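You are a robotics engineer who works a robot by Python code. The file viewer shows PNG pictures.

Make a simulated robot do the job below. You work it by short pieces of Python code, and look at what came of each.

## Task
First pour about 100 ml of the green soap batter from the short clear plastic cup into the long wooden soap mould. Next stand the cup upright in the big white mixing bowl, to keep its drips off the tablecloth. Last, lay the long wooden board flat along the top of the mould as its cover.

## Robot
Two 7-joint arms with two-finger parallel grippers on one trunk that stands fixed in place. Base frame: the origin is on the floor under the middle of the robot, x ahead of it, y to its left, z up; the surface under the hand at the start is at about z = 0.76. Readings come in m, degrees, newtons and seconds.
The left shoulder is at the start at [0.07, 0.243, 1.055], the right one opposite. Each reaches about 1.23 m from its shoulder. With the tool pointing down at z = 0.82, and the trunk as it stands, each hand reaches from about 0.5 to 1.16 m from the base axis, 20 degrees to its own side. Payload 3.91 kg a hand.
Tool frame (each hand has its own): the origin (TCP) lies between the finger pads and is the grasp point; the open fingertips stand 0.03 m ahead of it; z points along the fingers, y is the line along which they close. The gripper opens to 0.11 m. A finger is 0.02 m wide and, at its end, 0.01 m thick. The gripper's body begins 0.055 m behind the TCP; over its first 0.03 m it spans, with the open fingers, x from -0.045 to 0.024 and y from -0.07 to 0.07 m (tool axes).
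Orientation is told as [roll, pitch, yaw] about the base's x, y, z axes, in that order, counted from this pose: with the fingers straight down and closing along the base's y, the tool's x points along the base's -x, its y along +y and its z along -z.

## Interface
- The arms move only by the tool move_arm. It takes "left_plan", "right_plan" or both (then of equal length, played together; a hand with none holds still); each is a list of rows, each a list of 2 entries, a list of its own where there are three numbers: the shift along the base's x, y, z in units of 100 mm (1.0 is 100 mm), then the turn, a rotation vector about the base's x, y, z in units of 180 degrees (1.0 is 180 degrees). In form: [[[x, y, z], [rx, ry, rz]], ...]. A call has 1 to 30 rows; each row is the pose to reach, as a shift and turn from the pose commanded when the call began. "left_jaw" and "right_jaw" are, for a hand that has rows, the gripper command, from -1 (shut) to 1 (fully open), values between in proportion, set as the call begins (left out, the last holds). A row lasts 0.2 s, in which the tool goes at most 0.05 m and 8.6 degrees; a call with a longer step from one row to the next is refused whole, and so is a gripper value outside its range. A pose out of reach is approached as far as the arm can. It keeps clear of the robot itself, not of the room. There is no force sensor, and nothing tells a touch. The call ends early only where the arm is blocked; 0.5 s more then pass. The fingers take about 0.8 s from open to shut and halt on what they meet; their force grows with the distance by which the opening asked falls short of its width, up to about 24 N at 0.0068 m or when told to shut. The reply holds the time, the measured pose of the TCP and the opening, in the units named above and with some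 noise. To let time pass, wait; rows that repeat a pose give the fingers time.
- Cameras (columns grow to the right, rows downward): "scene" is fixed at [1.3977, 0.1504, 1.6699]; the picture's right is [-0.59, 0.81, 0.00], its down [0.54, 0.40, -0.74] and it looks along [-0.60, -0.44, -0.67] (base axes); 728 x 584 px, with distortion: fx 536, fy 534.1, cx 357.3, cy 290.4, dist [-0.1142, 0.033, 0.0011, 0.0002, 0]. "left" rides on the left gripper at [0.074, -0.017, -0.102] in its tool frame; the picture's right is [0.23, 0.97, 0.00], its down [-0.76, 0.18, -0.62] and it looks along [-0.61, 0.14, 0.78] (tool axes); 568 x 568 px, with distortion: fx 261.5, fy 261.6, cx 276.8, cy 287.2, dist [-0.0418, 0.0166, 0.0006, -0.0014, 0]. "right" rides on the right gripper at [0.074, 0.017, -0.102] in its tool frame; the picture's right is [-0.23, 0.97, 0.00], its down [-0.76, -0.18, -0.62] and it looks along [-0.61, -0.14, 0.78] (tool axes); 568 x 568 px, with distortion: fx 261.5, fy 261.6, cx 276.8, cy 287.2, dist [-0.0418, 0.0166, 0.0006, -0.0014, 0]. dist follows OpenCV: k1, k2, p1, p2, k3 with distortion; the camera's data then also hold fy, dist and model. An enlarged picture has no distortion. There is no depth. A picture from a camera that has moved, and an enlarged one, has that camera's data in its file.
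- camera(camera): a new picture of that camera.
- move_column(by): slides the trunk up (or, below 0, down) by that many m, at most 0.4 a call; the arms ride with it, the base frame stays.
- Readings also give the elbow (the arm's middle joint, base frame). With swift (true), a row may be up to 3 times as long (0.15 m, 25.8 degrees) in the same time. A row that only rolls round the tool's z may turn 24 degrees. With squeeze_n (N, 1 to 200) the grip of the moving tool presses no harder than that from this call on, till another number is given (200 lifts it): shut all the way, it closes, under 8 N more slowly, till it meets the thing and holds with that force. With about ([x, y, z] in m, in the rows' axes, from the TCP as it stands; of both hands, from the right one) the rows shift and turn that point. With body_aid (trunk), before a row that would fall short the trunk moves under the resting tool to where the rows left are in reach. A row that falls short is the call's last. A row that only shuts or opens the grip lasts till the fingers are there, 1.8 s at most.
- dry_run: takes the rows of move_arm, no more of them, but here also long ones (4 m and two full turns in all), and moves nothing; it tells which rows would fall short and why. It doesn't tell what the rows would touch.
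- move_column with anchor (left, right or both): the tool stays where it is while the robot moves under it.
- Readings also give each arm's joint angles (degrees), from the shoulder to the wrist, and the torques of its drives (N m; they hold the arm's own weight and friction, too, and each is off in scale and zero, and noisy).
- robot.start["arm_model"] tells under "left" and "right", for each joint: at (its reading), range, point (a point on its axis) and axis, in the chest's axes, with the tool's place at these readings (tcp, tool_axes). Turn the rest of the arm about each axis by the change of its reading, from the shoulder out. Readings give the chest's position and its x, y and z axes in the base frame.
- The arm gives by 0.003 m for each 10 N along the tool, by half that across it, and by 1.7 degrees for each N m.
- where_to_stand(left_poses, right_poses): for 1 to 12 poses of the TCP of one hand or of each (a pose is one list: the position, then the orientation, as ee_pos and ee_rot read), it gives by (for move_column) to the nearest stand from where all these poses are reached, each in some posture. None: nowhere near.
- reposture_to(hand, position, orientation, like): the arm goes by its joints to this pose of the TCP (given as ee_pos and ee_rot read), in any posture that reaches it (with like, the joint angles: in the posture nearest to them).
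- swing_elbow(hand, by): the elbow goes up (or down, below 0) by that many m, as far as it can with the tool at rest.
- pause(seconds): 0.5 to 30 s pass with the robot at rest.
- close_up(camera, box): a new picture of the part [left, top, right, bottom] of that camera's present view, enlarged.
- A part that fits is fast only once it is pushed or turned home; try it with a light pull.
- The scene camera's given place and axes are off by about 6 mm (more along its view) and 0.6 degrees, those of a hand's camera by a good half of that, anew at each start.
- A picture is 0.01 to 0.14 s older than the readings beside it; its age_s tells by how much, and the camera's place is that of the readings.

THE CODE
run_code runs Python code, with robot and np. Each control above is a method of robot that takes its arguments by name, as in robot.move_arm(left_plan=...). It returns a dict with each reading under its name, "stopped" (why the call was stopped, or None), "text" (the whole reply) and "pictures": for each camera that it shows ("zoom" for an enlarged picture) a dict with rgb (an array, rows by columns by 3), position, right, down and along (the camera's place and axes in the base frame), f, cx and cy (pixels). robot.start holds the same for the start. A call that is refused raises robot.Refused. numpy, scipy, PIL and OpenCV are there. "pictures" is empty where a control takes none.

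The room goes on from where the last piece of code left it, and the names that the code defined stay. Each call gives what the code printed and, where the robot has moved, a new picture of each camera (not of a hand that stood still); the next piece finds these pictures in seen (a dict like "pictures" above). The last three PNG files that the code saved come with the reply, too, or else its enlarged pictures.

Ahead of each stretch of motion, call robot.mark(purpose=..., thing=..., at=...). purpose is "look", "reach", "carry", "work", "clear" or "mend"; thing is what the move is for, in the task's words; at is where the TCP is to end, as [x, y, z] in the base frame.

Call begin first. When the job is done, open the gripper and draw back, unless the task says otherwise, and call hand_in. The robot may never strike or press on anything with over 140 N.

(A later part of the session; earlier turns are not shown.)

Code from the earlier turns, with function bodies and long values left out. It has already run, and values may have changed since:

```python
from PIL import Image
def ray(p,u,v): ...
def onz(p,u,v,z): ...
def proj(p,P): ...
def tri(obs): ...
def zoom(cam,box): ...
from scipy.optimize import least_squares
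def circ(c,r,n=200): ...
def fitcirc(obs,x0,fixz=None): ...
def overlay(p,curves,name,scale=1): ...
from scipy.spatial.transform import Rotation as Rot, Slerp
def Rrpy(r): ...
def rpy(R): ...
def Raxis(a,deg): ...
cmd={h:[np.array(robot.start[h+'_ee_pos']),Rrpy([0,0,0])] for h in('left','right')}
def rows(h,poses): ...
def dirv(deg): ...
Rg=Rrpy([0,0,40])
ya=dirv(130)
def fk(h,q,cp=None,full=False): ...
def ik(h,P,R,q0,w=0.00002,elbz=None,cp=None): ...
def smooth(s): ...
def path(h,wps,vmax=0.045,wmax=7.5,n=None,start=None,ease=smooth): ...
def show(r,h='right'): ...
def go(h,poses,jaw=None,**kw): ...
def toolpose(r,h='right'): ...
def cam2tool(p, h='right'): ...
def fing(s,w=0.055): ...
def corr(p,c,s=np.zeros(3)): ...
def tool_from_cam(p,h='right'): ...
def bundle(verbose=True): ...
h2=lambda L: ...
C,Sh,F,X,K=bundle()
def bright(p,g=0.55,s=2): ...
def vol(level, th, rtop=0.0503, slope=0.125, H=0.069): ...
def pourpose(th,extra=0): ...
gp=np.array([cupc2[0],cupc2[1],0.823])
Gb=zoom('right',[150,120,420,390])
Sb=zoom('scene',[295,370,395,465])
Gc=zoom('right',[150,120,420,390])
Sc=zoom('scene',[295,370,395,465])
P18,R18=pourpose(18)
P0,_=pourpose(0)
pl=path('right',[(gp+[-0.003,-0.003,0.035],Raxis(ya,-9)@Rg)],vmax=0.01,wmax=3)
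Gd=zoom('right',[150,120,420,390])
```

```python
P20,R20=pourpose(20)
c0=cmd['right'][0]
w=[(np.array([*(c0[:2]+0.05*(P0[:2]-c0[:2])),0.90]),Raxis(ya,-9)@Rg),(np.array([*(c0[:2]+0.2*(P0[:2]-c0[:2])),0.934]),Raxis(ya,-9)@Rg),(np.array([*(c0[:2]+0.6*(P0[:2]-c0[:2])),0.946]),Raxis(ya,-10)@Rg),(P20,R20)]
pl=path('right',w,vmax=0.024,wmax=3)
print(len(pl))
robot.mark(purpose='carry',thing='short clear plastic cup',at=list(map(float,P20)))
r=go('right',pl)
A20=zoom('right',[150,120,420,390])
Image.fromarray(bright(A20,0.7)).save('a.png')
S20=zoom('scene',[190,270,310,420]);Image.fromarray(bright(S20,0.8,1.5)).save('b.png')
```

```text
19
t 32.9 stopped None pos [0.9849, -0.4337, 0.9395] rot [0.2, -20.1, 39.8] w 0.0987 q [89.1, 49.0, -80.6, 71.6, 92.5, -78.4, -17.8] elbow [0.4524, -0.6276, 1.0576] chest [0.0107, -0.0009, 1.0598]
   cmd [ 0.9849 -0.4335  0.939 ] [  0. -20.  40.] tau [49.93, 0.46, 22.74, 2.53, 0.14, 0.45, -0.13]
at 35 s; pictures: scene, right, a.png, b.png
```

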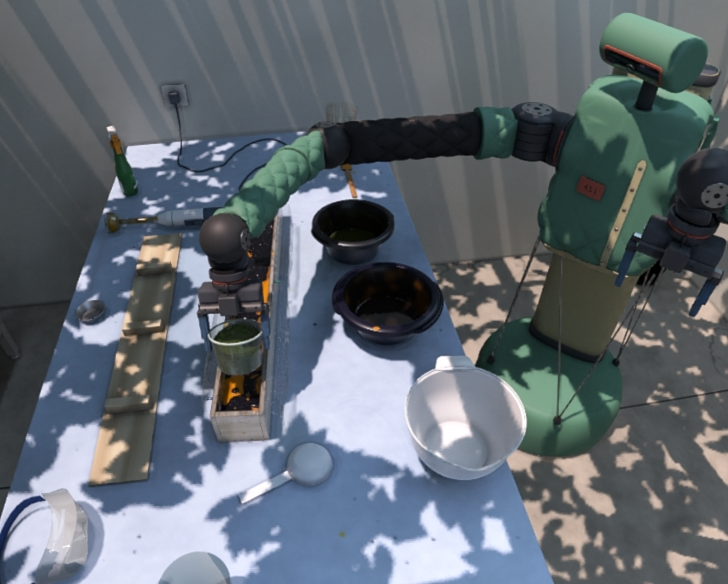

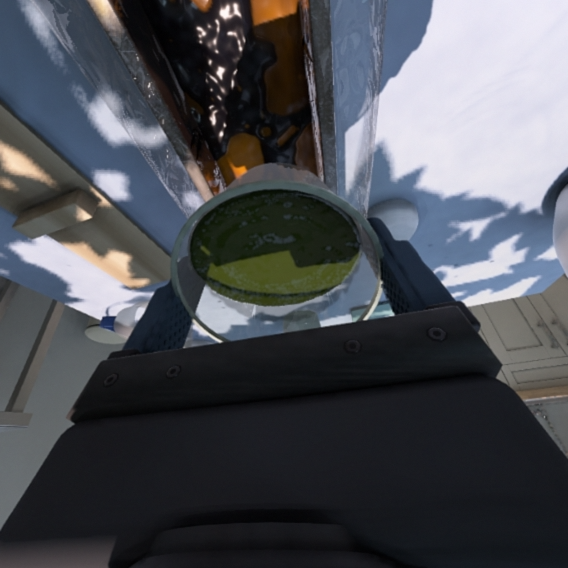

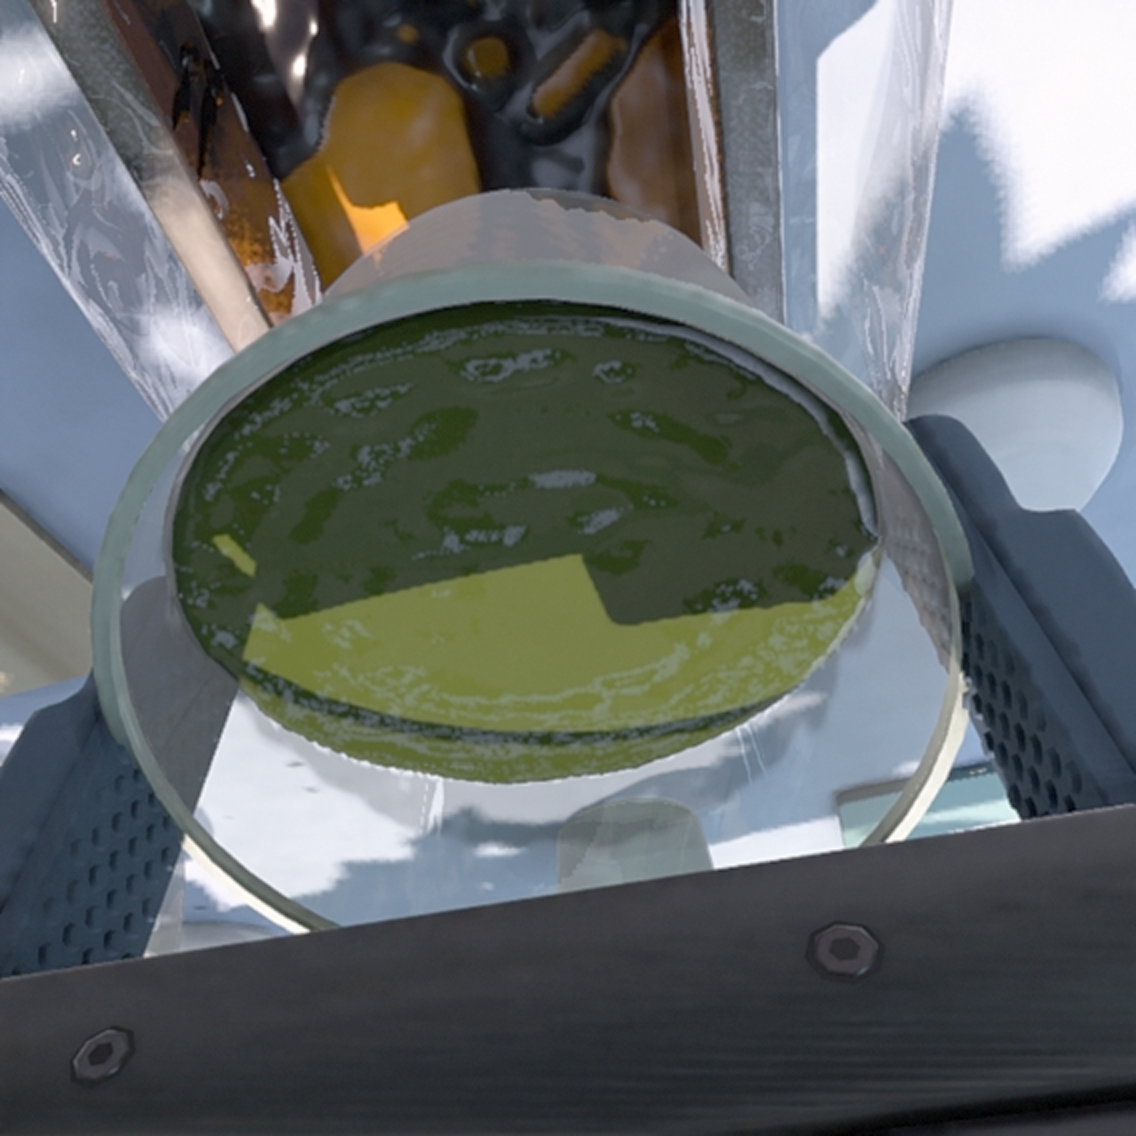

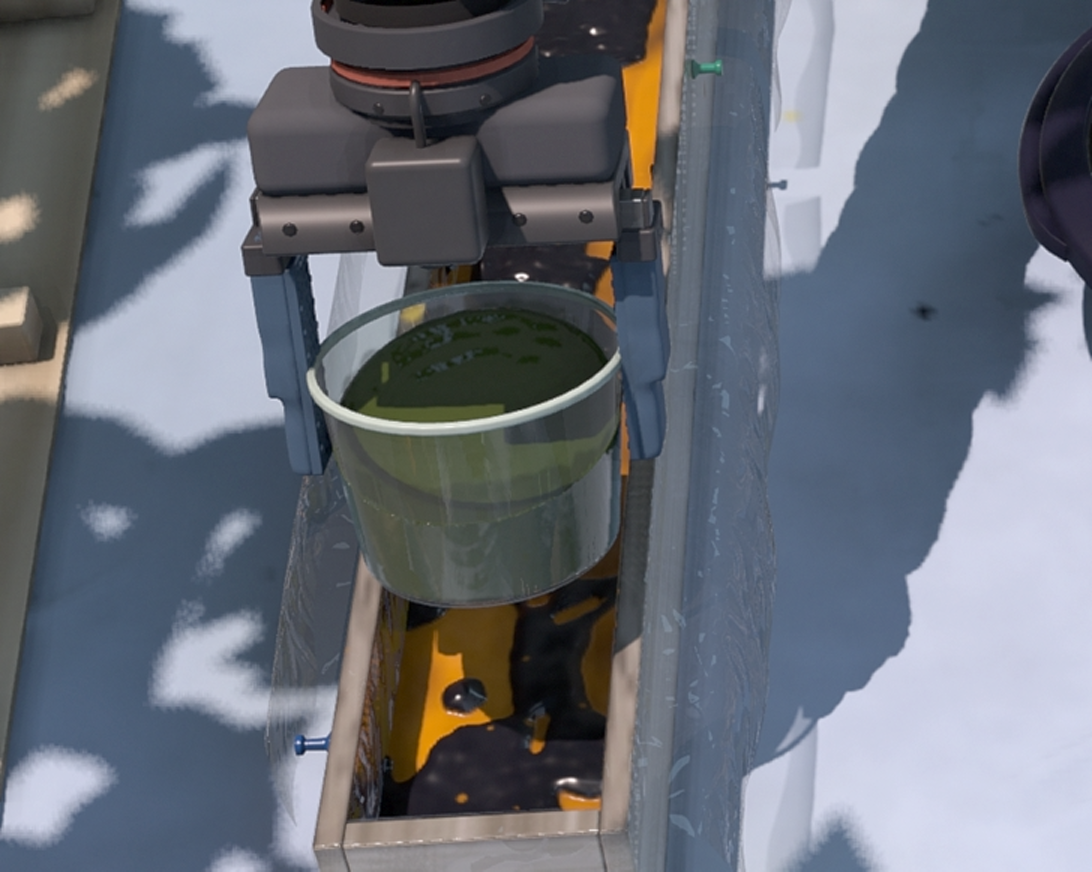

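```python
Cr=C['r'].copy();Cs=C['s'].copy()
def cupworld(T,cp,L):
    # L in cup frame (x toward lip, y = tool y flipped, z up, origin rim centre); cp=[cx,cy,cz,pitch,roll,sy]
    P,R=T
    B=np.diag([1.,-1,-1])
    Rc=Rot.from_euler('yx',[cp[3],cp[4]],degrees=True).as_matrix()
    Lt=(L*[1,cp[5],1])@Rc.T@B.T+cp[:3]
    return Lt@R.T+P
ang=np.linspace(0,2*np.pi,361)
def ring(r_,z): return np.stack([r_*np.cos(ang),r_*np.sin(ang),np.full_like(ang,z)],1)
def bline(a,bx,by,rt=0.0487,sl=0.125):
    k=bx*np.cos(ang)+by*np.sin(ang)
    z=(a+k*rt)/(1-k*sl);r_=rt+sl*z
    zc=np.clip(z,-0.068,0.002)
    r_=np.where(z<-0.068,(-0.068-a)/np.where(np.abs(k)<1e-9,1e-9,k),rt+sl*zc)
    return np.stack([r_*np.cos(ang),r_*np.sin(ang),zc],1)
def dcurve(q,W,pts):
    c=proj(q,W);pts=np.array(pts,float);a=c[:-1];d=c[1:]-a
    t=np.clip(((pts[:,None]-a)*d).sum(2)/((d*d).sum(1)+1e-12),0,1)
    e=pts[:,None]-a-t[...,None]*d;D=np.linalg.norm(e,axis=2);j=D.argmin(1);i=np.arange(len(pts))
    return D[i,j]*np.sign(d[j,0]*e[i,j,1]-d[j,1]*e[i,j,0])
def fitcup(pic,outer,base,extra=()):
    T=tool_from_cam(pic);q=corr(pic,Cr)
    def res(cp):
        o=[dcurve(q,cupworld(T,cp,ring(0.0525,0)),outer),dcurve(q,cupworld(T,cp,ring(0.0427,-0.0675)),base),[(cp[4])/1.0,cp[1]/0.001,(cp[5]-0.965)/0.01]]
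        for p2,pts in extra: o.append(dcurve(corr(p2,Cs),cupworld(T,cp,ring(0.0525,0)),pts)/3)
        return np.concatenate(o)
    s=least_squares(res,[0,0,-0.0066,0,0,0.965],x_scale=[.001,.001,.001,1,1,.01]);return s.x,T,np.std(s.fun)
def fitliq(T,cp,obs,x0=(-0.023,0.1,0)):
    def res(x): return np.concatenate([w*dcurve(q,cupworld(T,cp,bline(*x)),pts) for q,pts,w in obs])
    s=least_squares(res,x0,x_scale=[.001,.02,.02],loss='soft_l1',f_scale=2);a,bx,by=s.x
    th=np.degrees(np.arctan(np.hypot(bx,by)))
    return s.x,dict(level_mm=round(a*1000,1),slope_x=round(np.degrees(np.arctan(bx)),1),slope_y=round(np.degrees(np.arctan(by)),1),V=round(vol(a-0.0012,th,0.0496),1),rms=round(float(np.std(s.fun)),2))
outer0=h2([(89,650),(100,545),(140,460),(220,375),(330,303),(430,270),(540,259),(660,272),(780,322),(880,395),(940,475),(971,570),(960,735),(900,840),(130,760),(190,855),(290,925)])
base0=h2([(400,228),(460,201),(540,191),(620,202),(690,235)])
cp0,T0,e=fitcup(Gc,outer0,base0);print(cp0,e)
lq0=h2([(208,550),(225,650),(280,740),(360,802),(450,838),(545,850),(650,835),(750,783),(830,700),(868,620),(877,550),(860,465),(820,400),(225,440),(540,257)])
x0_,d=fitliq(T0,cp0,[(corr(Gc,Cr),lq0,1)]);print('upright',d)
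base20=h2([(400,226),(460,199),(540,188),(620,199),(690,233)])
cp1,T1_,e=fitcup(A20,outer0,base20);print(cp1,e)
lq=h2([(172,545),(185,620),(215,665),(260,710),(340,757),(430,778),(510,783),(600,773),(700,742),(790,692),(850,625),(880,545),(865,470),(820,400),(740,343),(640,312),(400,315),(300,352),(220,420),(185,480)])
ls=[(u/1.5,v/1.5) for u,v in[(341,400),(360,365),(400,335),(450,313),(490,308),(540,315),(580,335),(605,360)]]
x1,d=fitliq(T1_,cp1,[(corr(A20,Cr),lq,1)]);print('20',d)
overlay(corr(A20,Cr),[cupworld(T1_,cp1,L) for L in(ring(0.0525,0),bline(*x1),ring(0.0427,-0.0675))],'a.png',2)
overlay(corr(S20,Cs),[cupworld(T1_,cp1,L) for L in(ring(0.0525,0),bline(*x1),ring(0.0427,-0.0675))],'b.png',2)
```

```text
[ 0.      0.0002 -0.0063 -0.4728  0.0495  0.9729] 1.331352467935333
upright {'level_mm': np.float64(-23.1), 'slope_x': np.float64(-1.1), 'slope_y': np.float64(-0.6), 'V': 269.5, 'rms': 1.14}
[ 0.0002  0.0002 -0.0066 -0.7161  0.0328  0.9703] 1.3569288812053821
20 {'level_mm': np.float64(-20.9), 'slope_x': np.float64(19.8), 'slope_y': np.float64(0.1), 'V': 287.0, 'rms': 1.47}
at 35 s; pictures: a.png, b.png
```

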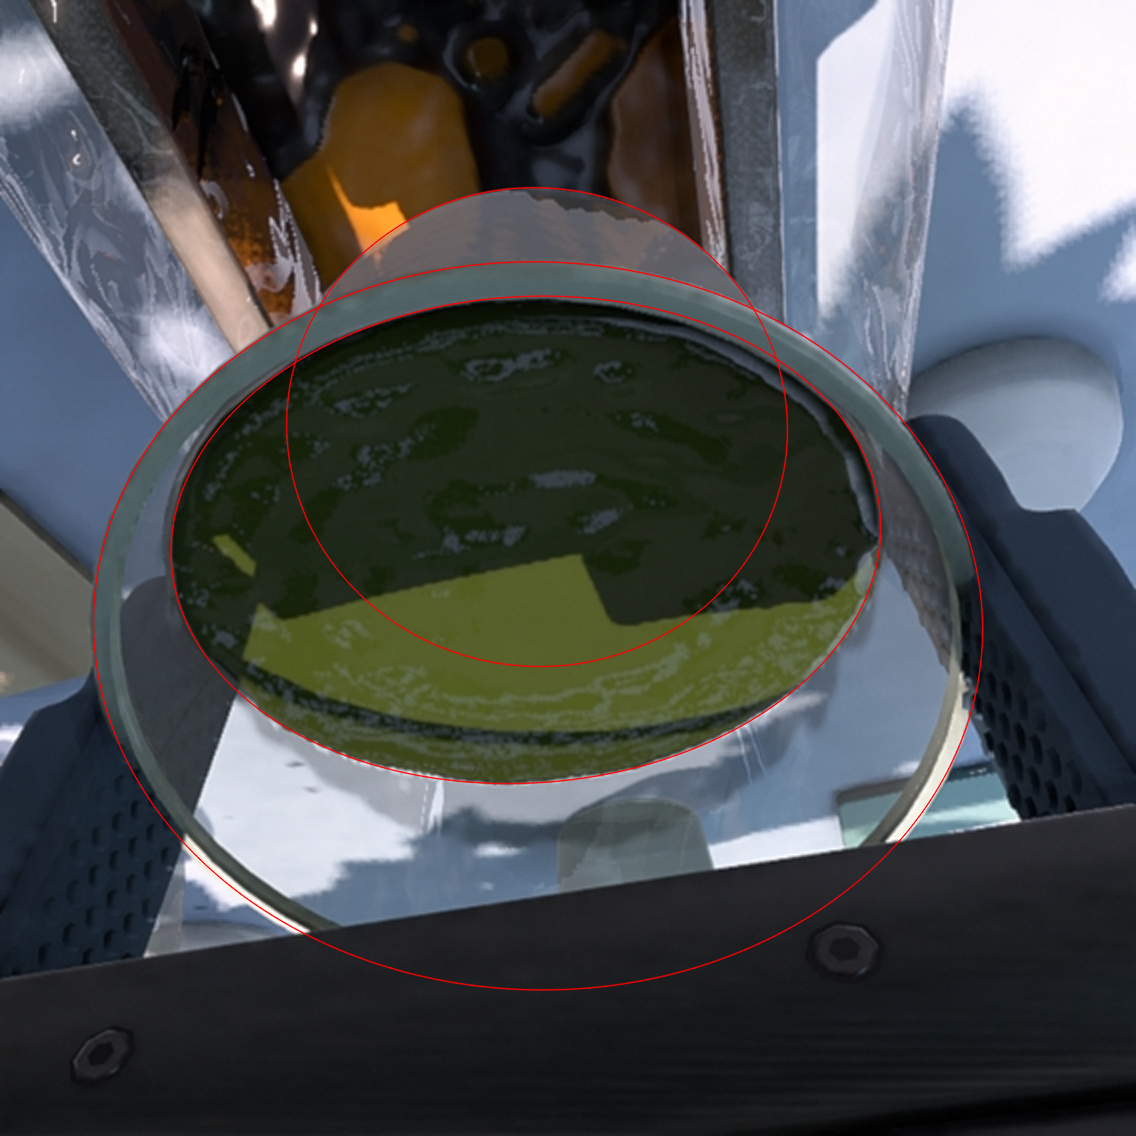

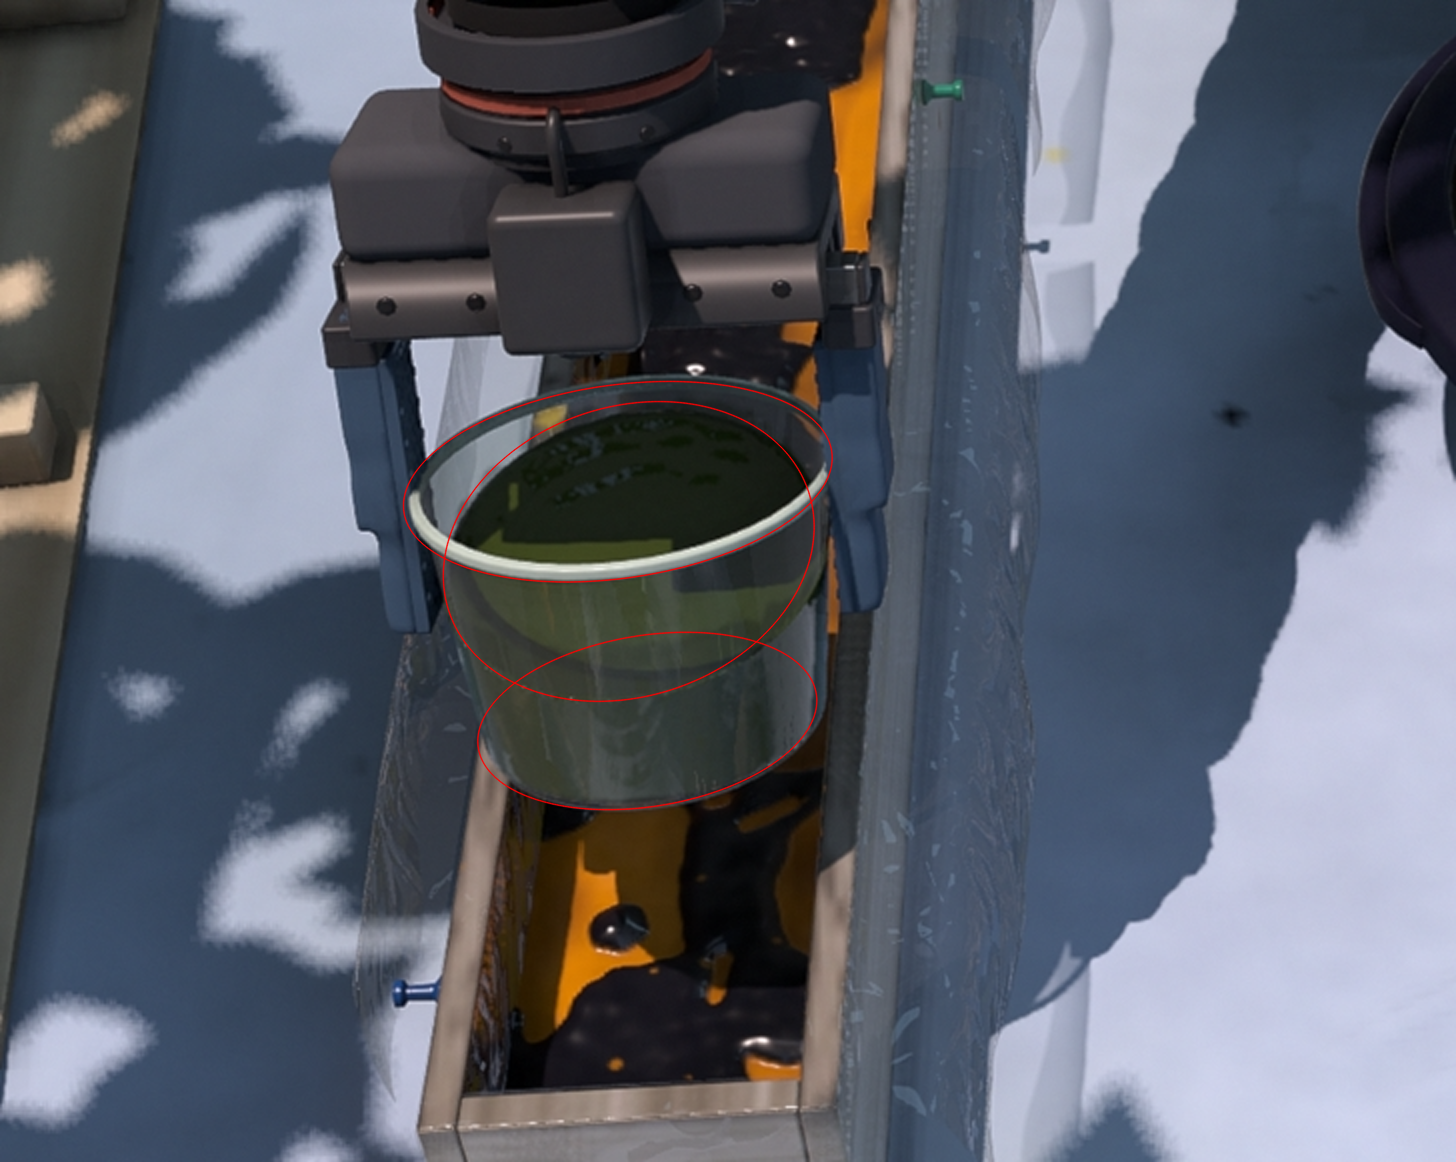

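```python
def wslope(T,cp):
    O=cupworld(T,cp,np.zeros((1,3)))[0];E=cupworld(T,cp*[1,1,1,1,1,0]+[0,0,0,0,0,1],np.eye(3))-O
    n=E[:,2];return -n[0]/n[2],-n[1]/n[2]
print('cup tilt',np.degrees(np.arctan(wslope(T1_,cp1))))
ls2=ls+[(u/1.5,v/1.5) for u,v in[(370,503),(410,520),(450,525),(500,521)]]
def fit2(T,cp,obs,fixslope=True,rt=None):
    b=wslope(T,cp)
    def res(x): return np.concatenate([w*dcurve(q,cupworld(T,cp,bline(x[0],x[2],x[3],x[1])),pts) for q,pts,w in obs]+[(x[2:]-b)/(0.001 if fixslope else 1),[0 if rt is None else (x[1]-rt)/1e-5]])
    s=least_squares(res,[-0.023,0.0495,*b],x_scale=[.001,.001,.02,.02],loss='soft_l1',f_scale=2);a,rt_,bx,by=s.x
    th=np.degrees(np.arctan(np.hypot(bx,by)))
    print(dict(level_mm=round(a*1000,1),rt=round(rt_*1000,1),sx=round(np.degrees(np.arctan(bx)),1),sy=round(np.degrees(np.arctan(by)),1),V=round(vol(a-0.0012,th,0.0500),1),rms=round(float(np.std(s.fun)),2)))
    return s.x
for fs in (True,False):
    fit2(T1_,cp1,[(corr(A20,Cr),lq,1)],fs)
    fit2(T1_,cp1,[(corr(A20,Cr),lq,1),(corr(S20,Cs),ls2,1)],fs)
    fit2(T0,cp0,[(corr(Gc,Cr),lq0,1)],fs)
A20b=zoom('right',[150,120,420,390]);Image.fromarray(bright(A20b,0.7)).save('a.png')
S20b=zoom('scene',[200,310,275,385]);Image.fromarray(bright(S20b,0.7,1.5)).save('b.png')
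```

```text
cup tilt [19.3457  0.0279]
{'level_mm': np.float64(-20.9), 'rt': np.float64(48.6), 'sx': np.float64(19.4), 'sy': np.float64(0.0), 'V': 292.5, 'rms': 1.39}
{'level_mm': np.float64(-21.3), 'rt': np.float64(48.6), 'sx': np.float64(19.3), 'sy': np.float64(0.0), 'V': 289.2, 'rms': 1.76}
{'level_mm': np.float64(-23.0), 'rt': np.float64(48.9), 'sx': np.float64(-0.5), 'sy': np.float64(-0.2), 'V': 274.7, 'rms': 1.2}
{'level_mm': np.float64(-20.7), 'rt': np.float64(48.5), 'sx': np.float64(19.8), 'sy': np.float64(0.2), 'V': 293.5, 'rms': 1.33}
{'level_mm': np.float64(-21.6), 'rt': np.float64(48.7), 'sx': np.float64(18.7), 'sy': np.float64(0.5), 'V': 287.1, 'rms': 1.69}
{'level_mm': np.float64(-23.4), 'rt': np.float64(48.9), 'sx': np.float64(-1.2), 'sy': np.float64(-0.6), 'V': 272.4, 'rms': 0.97}
at 35 s; pictures: a.png, b.png
```

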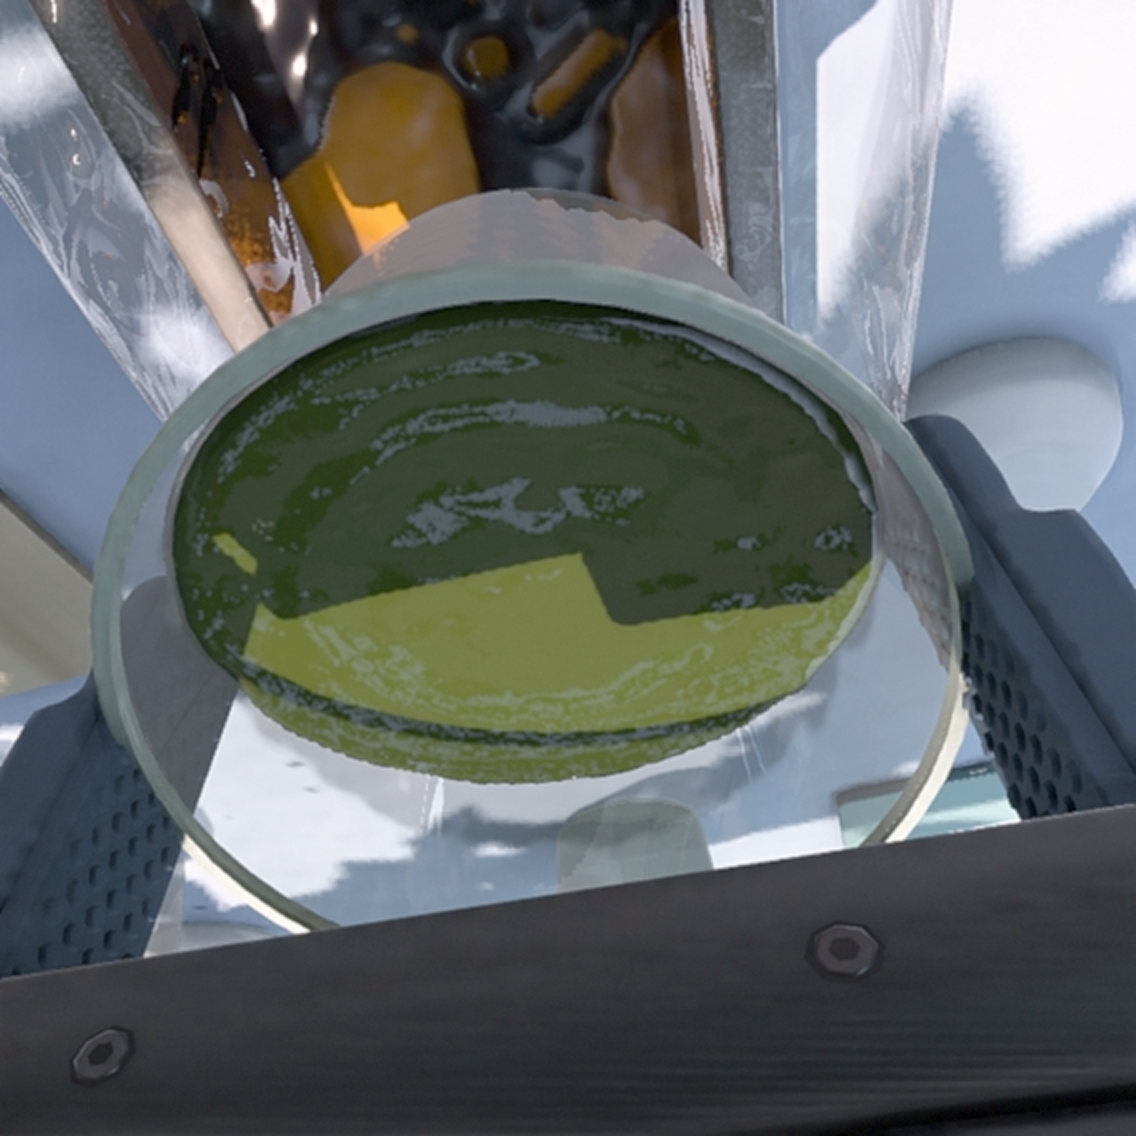

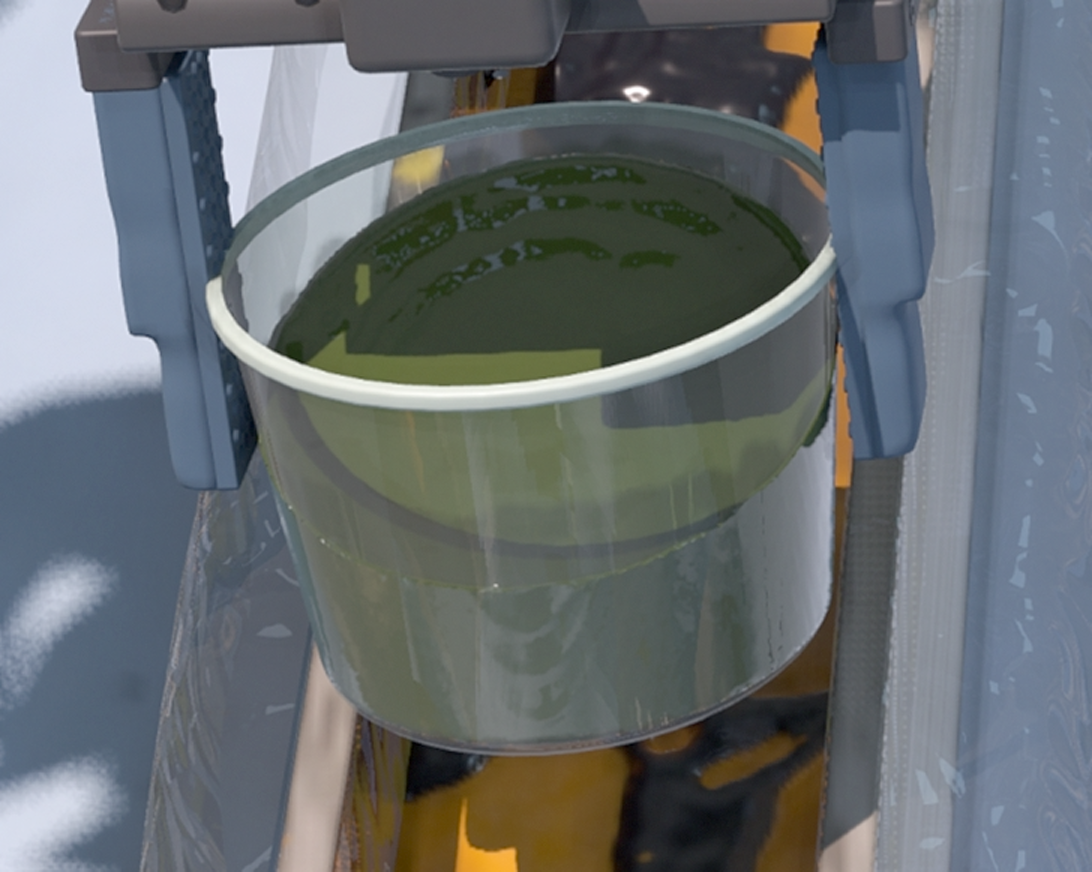

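```python
ls3=[(u/1.5,v/1.5) for u,v in[(272,350),(300,295),(350,245),(420,195),(500,163),(580,153),(660,160),(740,192),(800,245),(290,510),(325,543),(400,575),(490,590),(570,583),(650,562),(740,510)]]
x20=fit2(T1_,cp1,[(corr(A20b,Cr),lq,1),(corr(S20b,Cs),ls3,0.6)],True)
fit2(T1_,cp1,[(corr(S20b,Cs),ls3,0.6)],True)
ths=[21,23,25,26.5,28,29.2,30.4,31.5,32.5,33.4,34.2,34.8,35]
pl=[pourpose(t) for t in ths]
robot.mark(purpose='work',thing='green soap batter',at=list(map(float,pourpose(40)[0])))
r=go('right',pl)
A35=zoom('right',[150,80,420,350])
Image.fromarray(bright(A35,0.7)).save('a.png')
S35=zoom('scene',[195,305,285,400]);Image.fromarray(bright(S35,0.7,1.5)).save('b.png')
```

```text
{'level_mm': np.float64(-21.6), 'rt': np.float64(48.7), 'sx': np.float64(19.3), 'sy': np.float64(0.0), 'V': 287.4, 'rms': 2.2}
{'level_mm': np.float64(-22.5), 'rt': np.float64(48.6), 'sx': np.float64(19.3), 'sy': np.float64(0.0), 'V': 281.0, 'rms': 2.07}
t 38.6 stopped None pos [0.9808, -0.4349, 0.9404] rot [-0.2, -34.8, 39.9] w 0.0987 q [84.0, 53.9, -75.2, 77.3, 94.8, -65.3, -19.0] elbow [0.4168, -0.6584, 1.032] chest [0.0104, -0.0013, 1.0598]
   cmd [ 0.9814 -0.4364  0.9409] [ -0. -35.  40.] tau [49.11, 3.48, 21.03, 1.86, 0.17, 0.73, -0.13]
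at 41 s; pictures: scene, right, a.png, b.png
```

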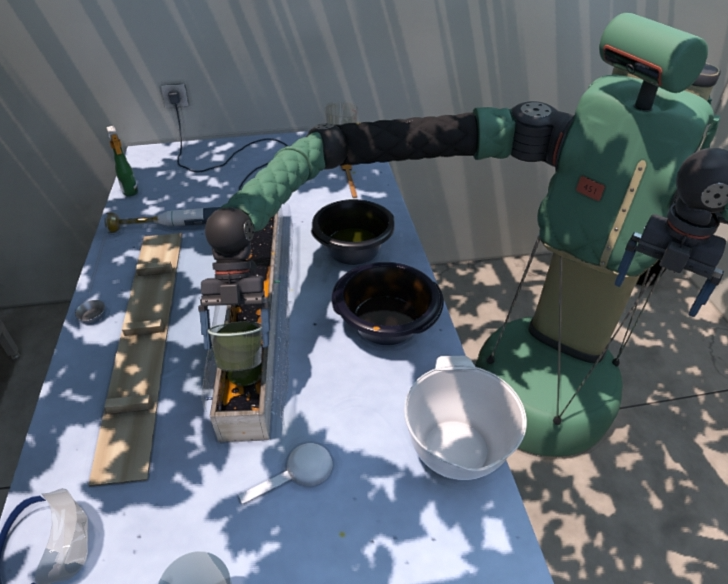

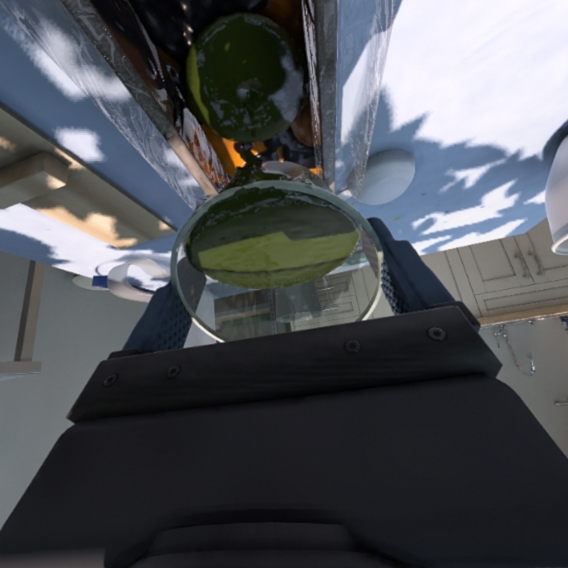

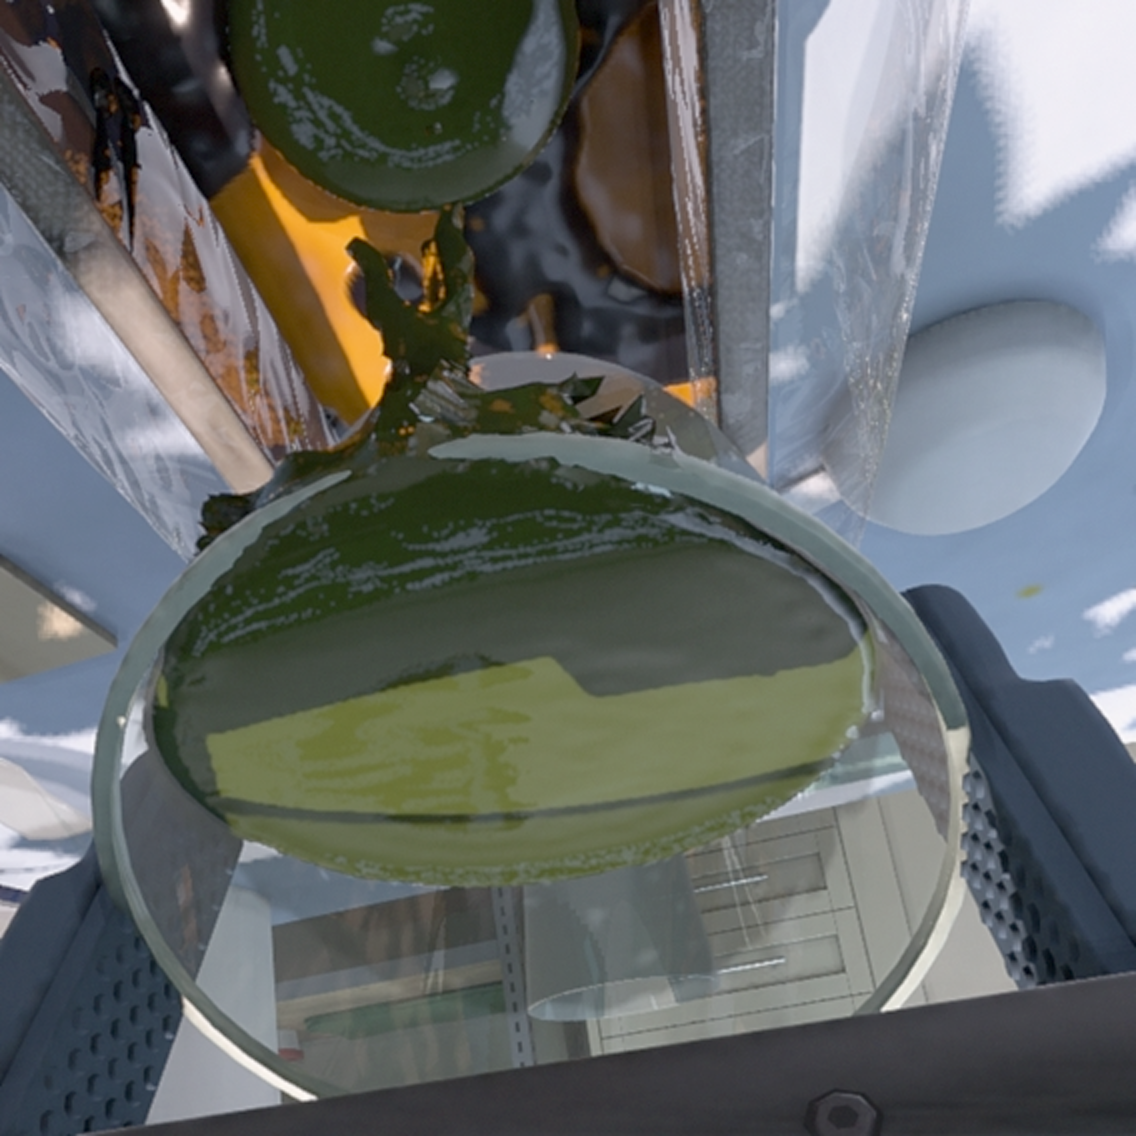

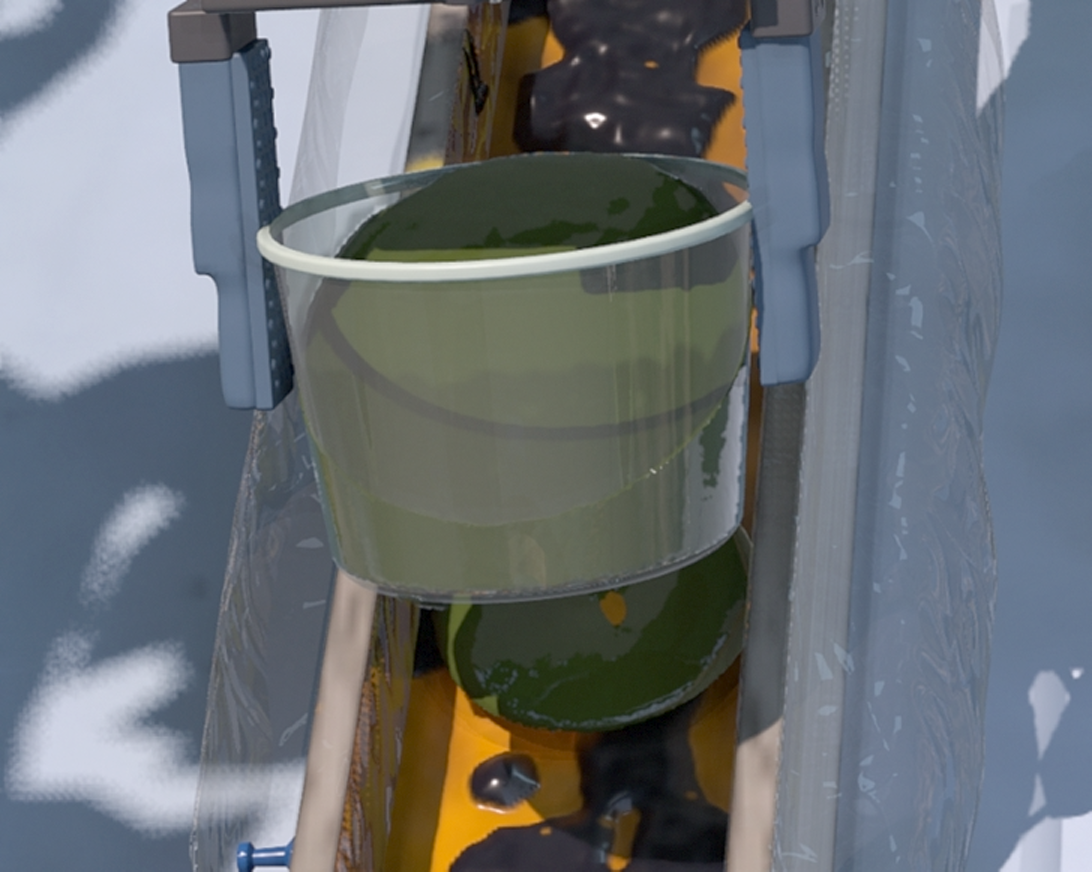

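```python
A35b=zoom('right',[150,120,420,390])
Image.fromarray(bright(A35b,0.7)).save('a.png')
S35b=zoom('scene',[200,310,275,385]);Image.fromarray(bright(S35b,0.7,1.5)).save('b.png')
Image.fromarray(bright(zoom('right',[130,0,370,240]),0.7,1.5)).save('c.png')
```

```text
at 47 s; pictures: a.png, b.png, c.png
```

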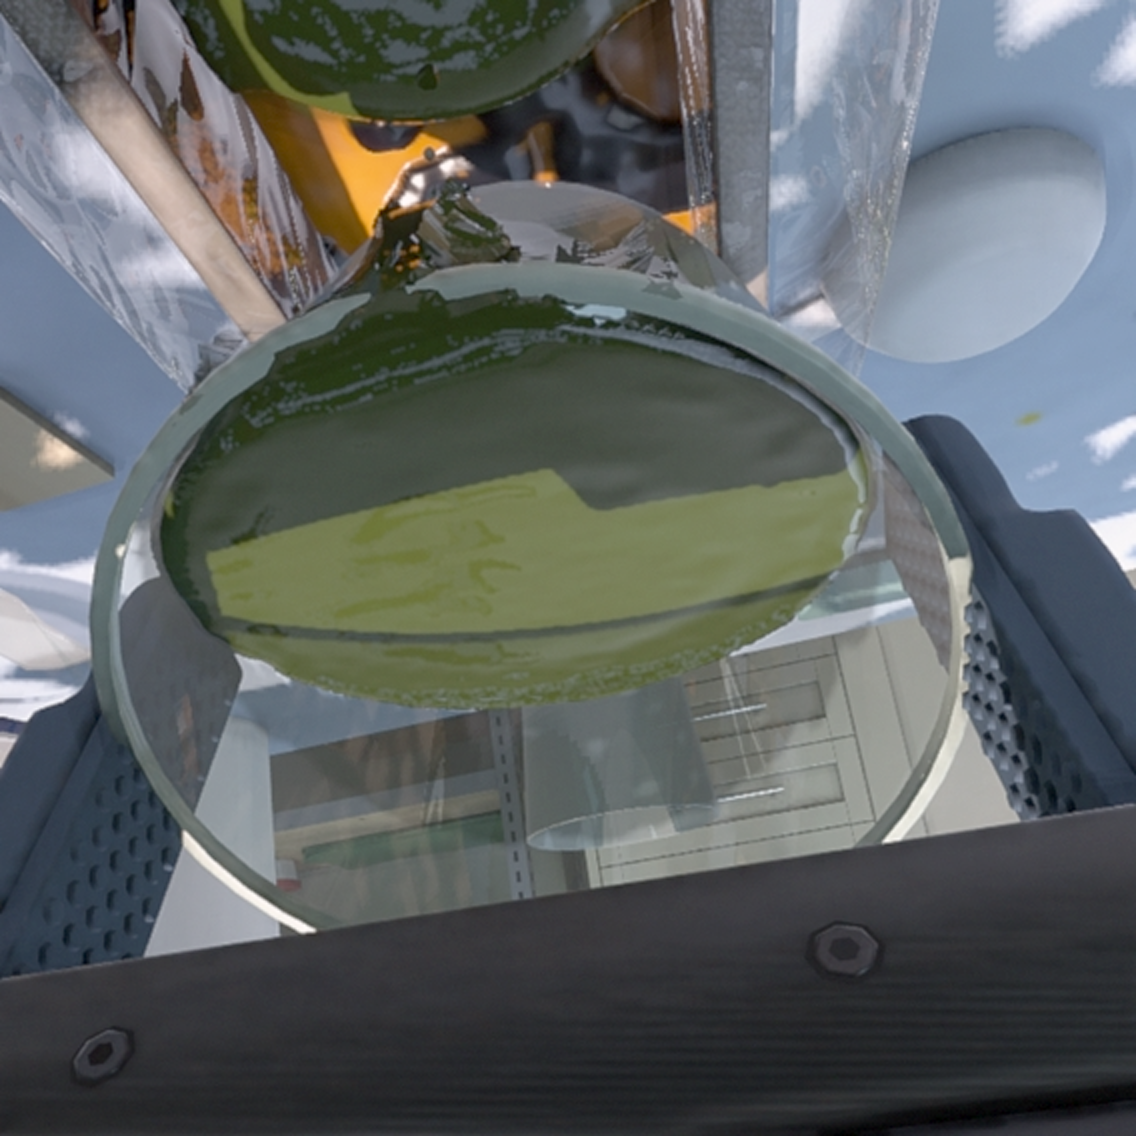

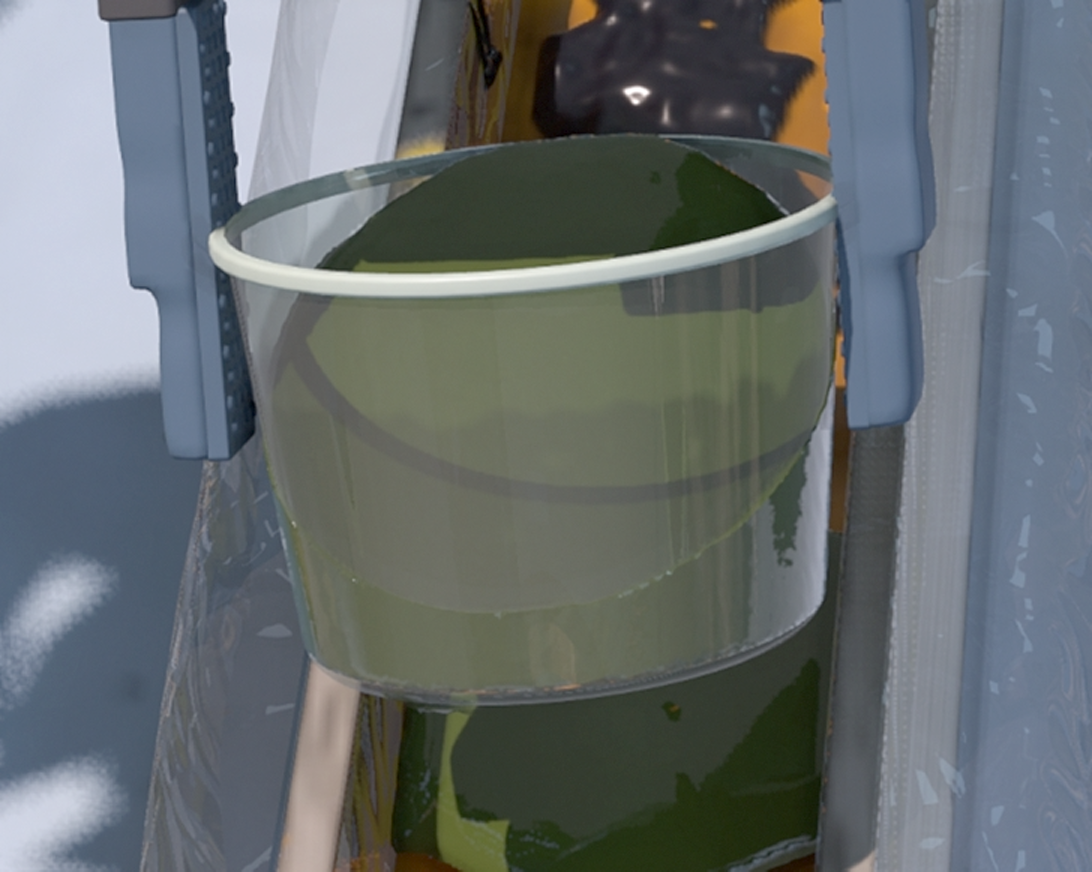

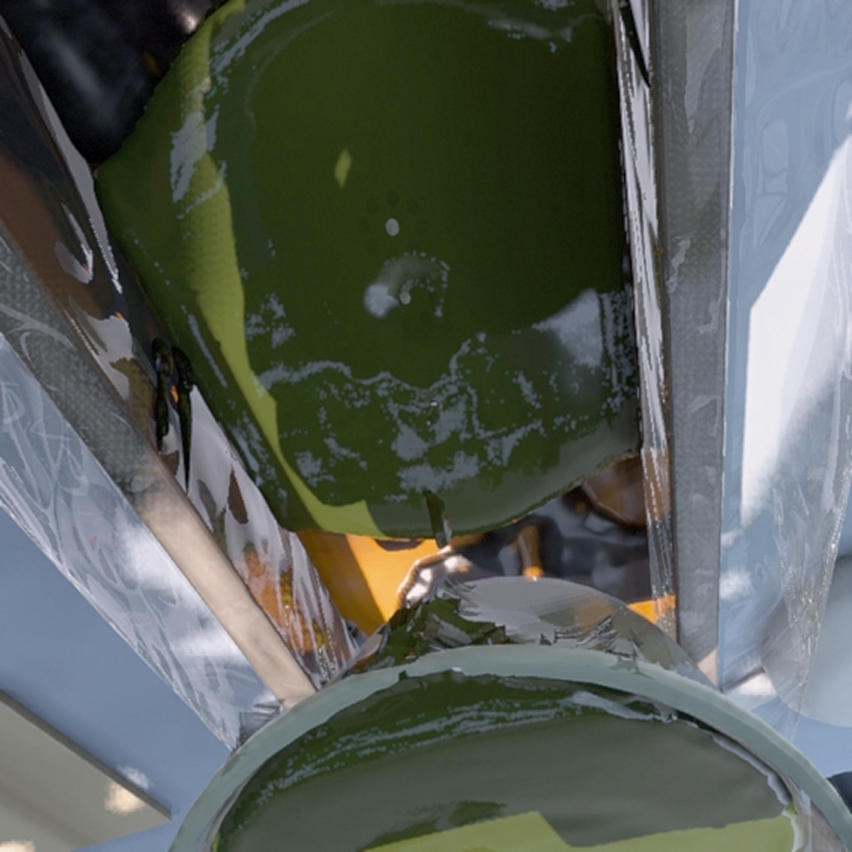

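```python
outer35=h2([(89,650),(100,545),(140,460),(540,262),(660,274),(780,323),(880,395),(940,475),(971,570),(960,735),(900,840),(130,760),(190,855),(290,925)])
base35=h2([(470,190),(540,181),(610,191),(680,227)])
rs=[(u/1.5,v/1.5) for u,v in[(209,245),(260,280),(350,295),(450,298),(600,285),(740,255),(820,222),(250,203),(350,168),(460,146),(720,137),(800,148)]]
cp2,T2,e=fitcup(A35b,outer35,base35,extra=[(S35b,rs)]);print(cp2,e,np.degrees(np.arctan(wslope(T2,cp2))))
lq35=h2([(161,540),(175,595),(215,637),(280,676),(370,701),(470,709),(570,703),(670,680),(760,640),(830,585),(865,520),(868,460),(840,405),(780,362),(175,470),(210,420)])
ls35=[(u/1.5,v/1.5) for u,v in[(320,265),(370,215),(440,170),(700,150),(750,183),(788,213),(295,530),(355,580),(430,606),(500,612),(580,604),(670,572),(750,520),(800,460)]]
for fs in(True,False):
    x35=fit2(T2,cp2,[(corr(A35b,Cr),lq35,1),(corr(S35b,Cs),ls35,0.6)],fs)
fit2(T2,cp2,[(corr(A35b,Cr),lq35,1)],True);fit2(T2,cp2,[(corr(S35b,Cs),ls35,0.6)],True)
cs=[cupworld(T2,cp2,L) for L in(ring(0.0525,0),bline(x35[0],x35[2],x35[3],x35[1]),ring(0.0427,-0.0675))]
overlay(corr(A35b,Cr),cs,'a.png',2);overlay(corr(S35b,Cs),cs,'b.png',2)
```

```text
[ 0.0002  0.0002 -0.0066 -1.6425  0.2793  0.9697] 1.2164876130049285 [33.4649 -0.0377]
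{'level_mm': np.float64(-27.5), 'rt': np.float64(49.3), 'sx': np.float64(33.4), 'sy': np.float64(-0.0), 'V': 252.2, 'rms': 3.22}
{'level_mm': np.float64(-28.2), 'rt': np.float64(49.8), 'sx': np.float64(31.4), 'sy': np.float64(0.1), 'V': 246.6, 'rms': 2.27}
{'level_mm': np.float64(-26.4), 'rt': np.float64(49.1), 'sx': np.float64(33.4), 'sy': np.float64(-0.1), 'V': 259.3, 'rms': 1.56}
{'level_mm': np.float64(-28.9), 'rt': np.float64(48.8), 'sx': np.float64(33.4), 'sy': np.float64(-0.0), 'V': 243.1, 'rms': 3.04}
at 47 s; pictures: a.png, b.png
```

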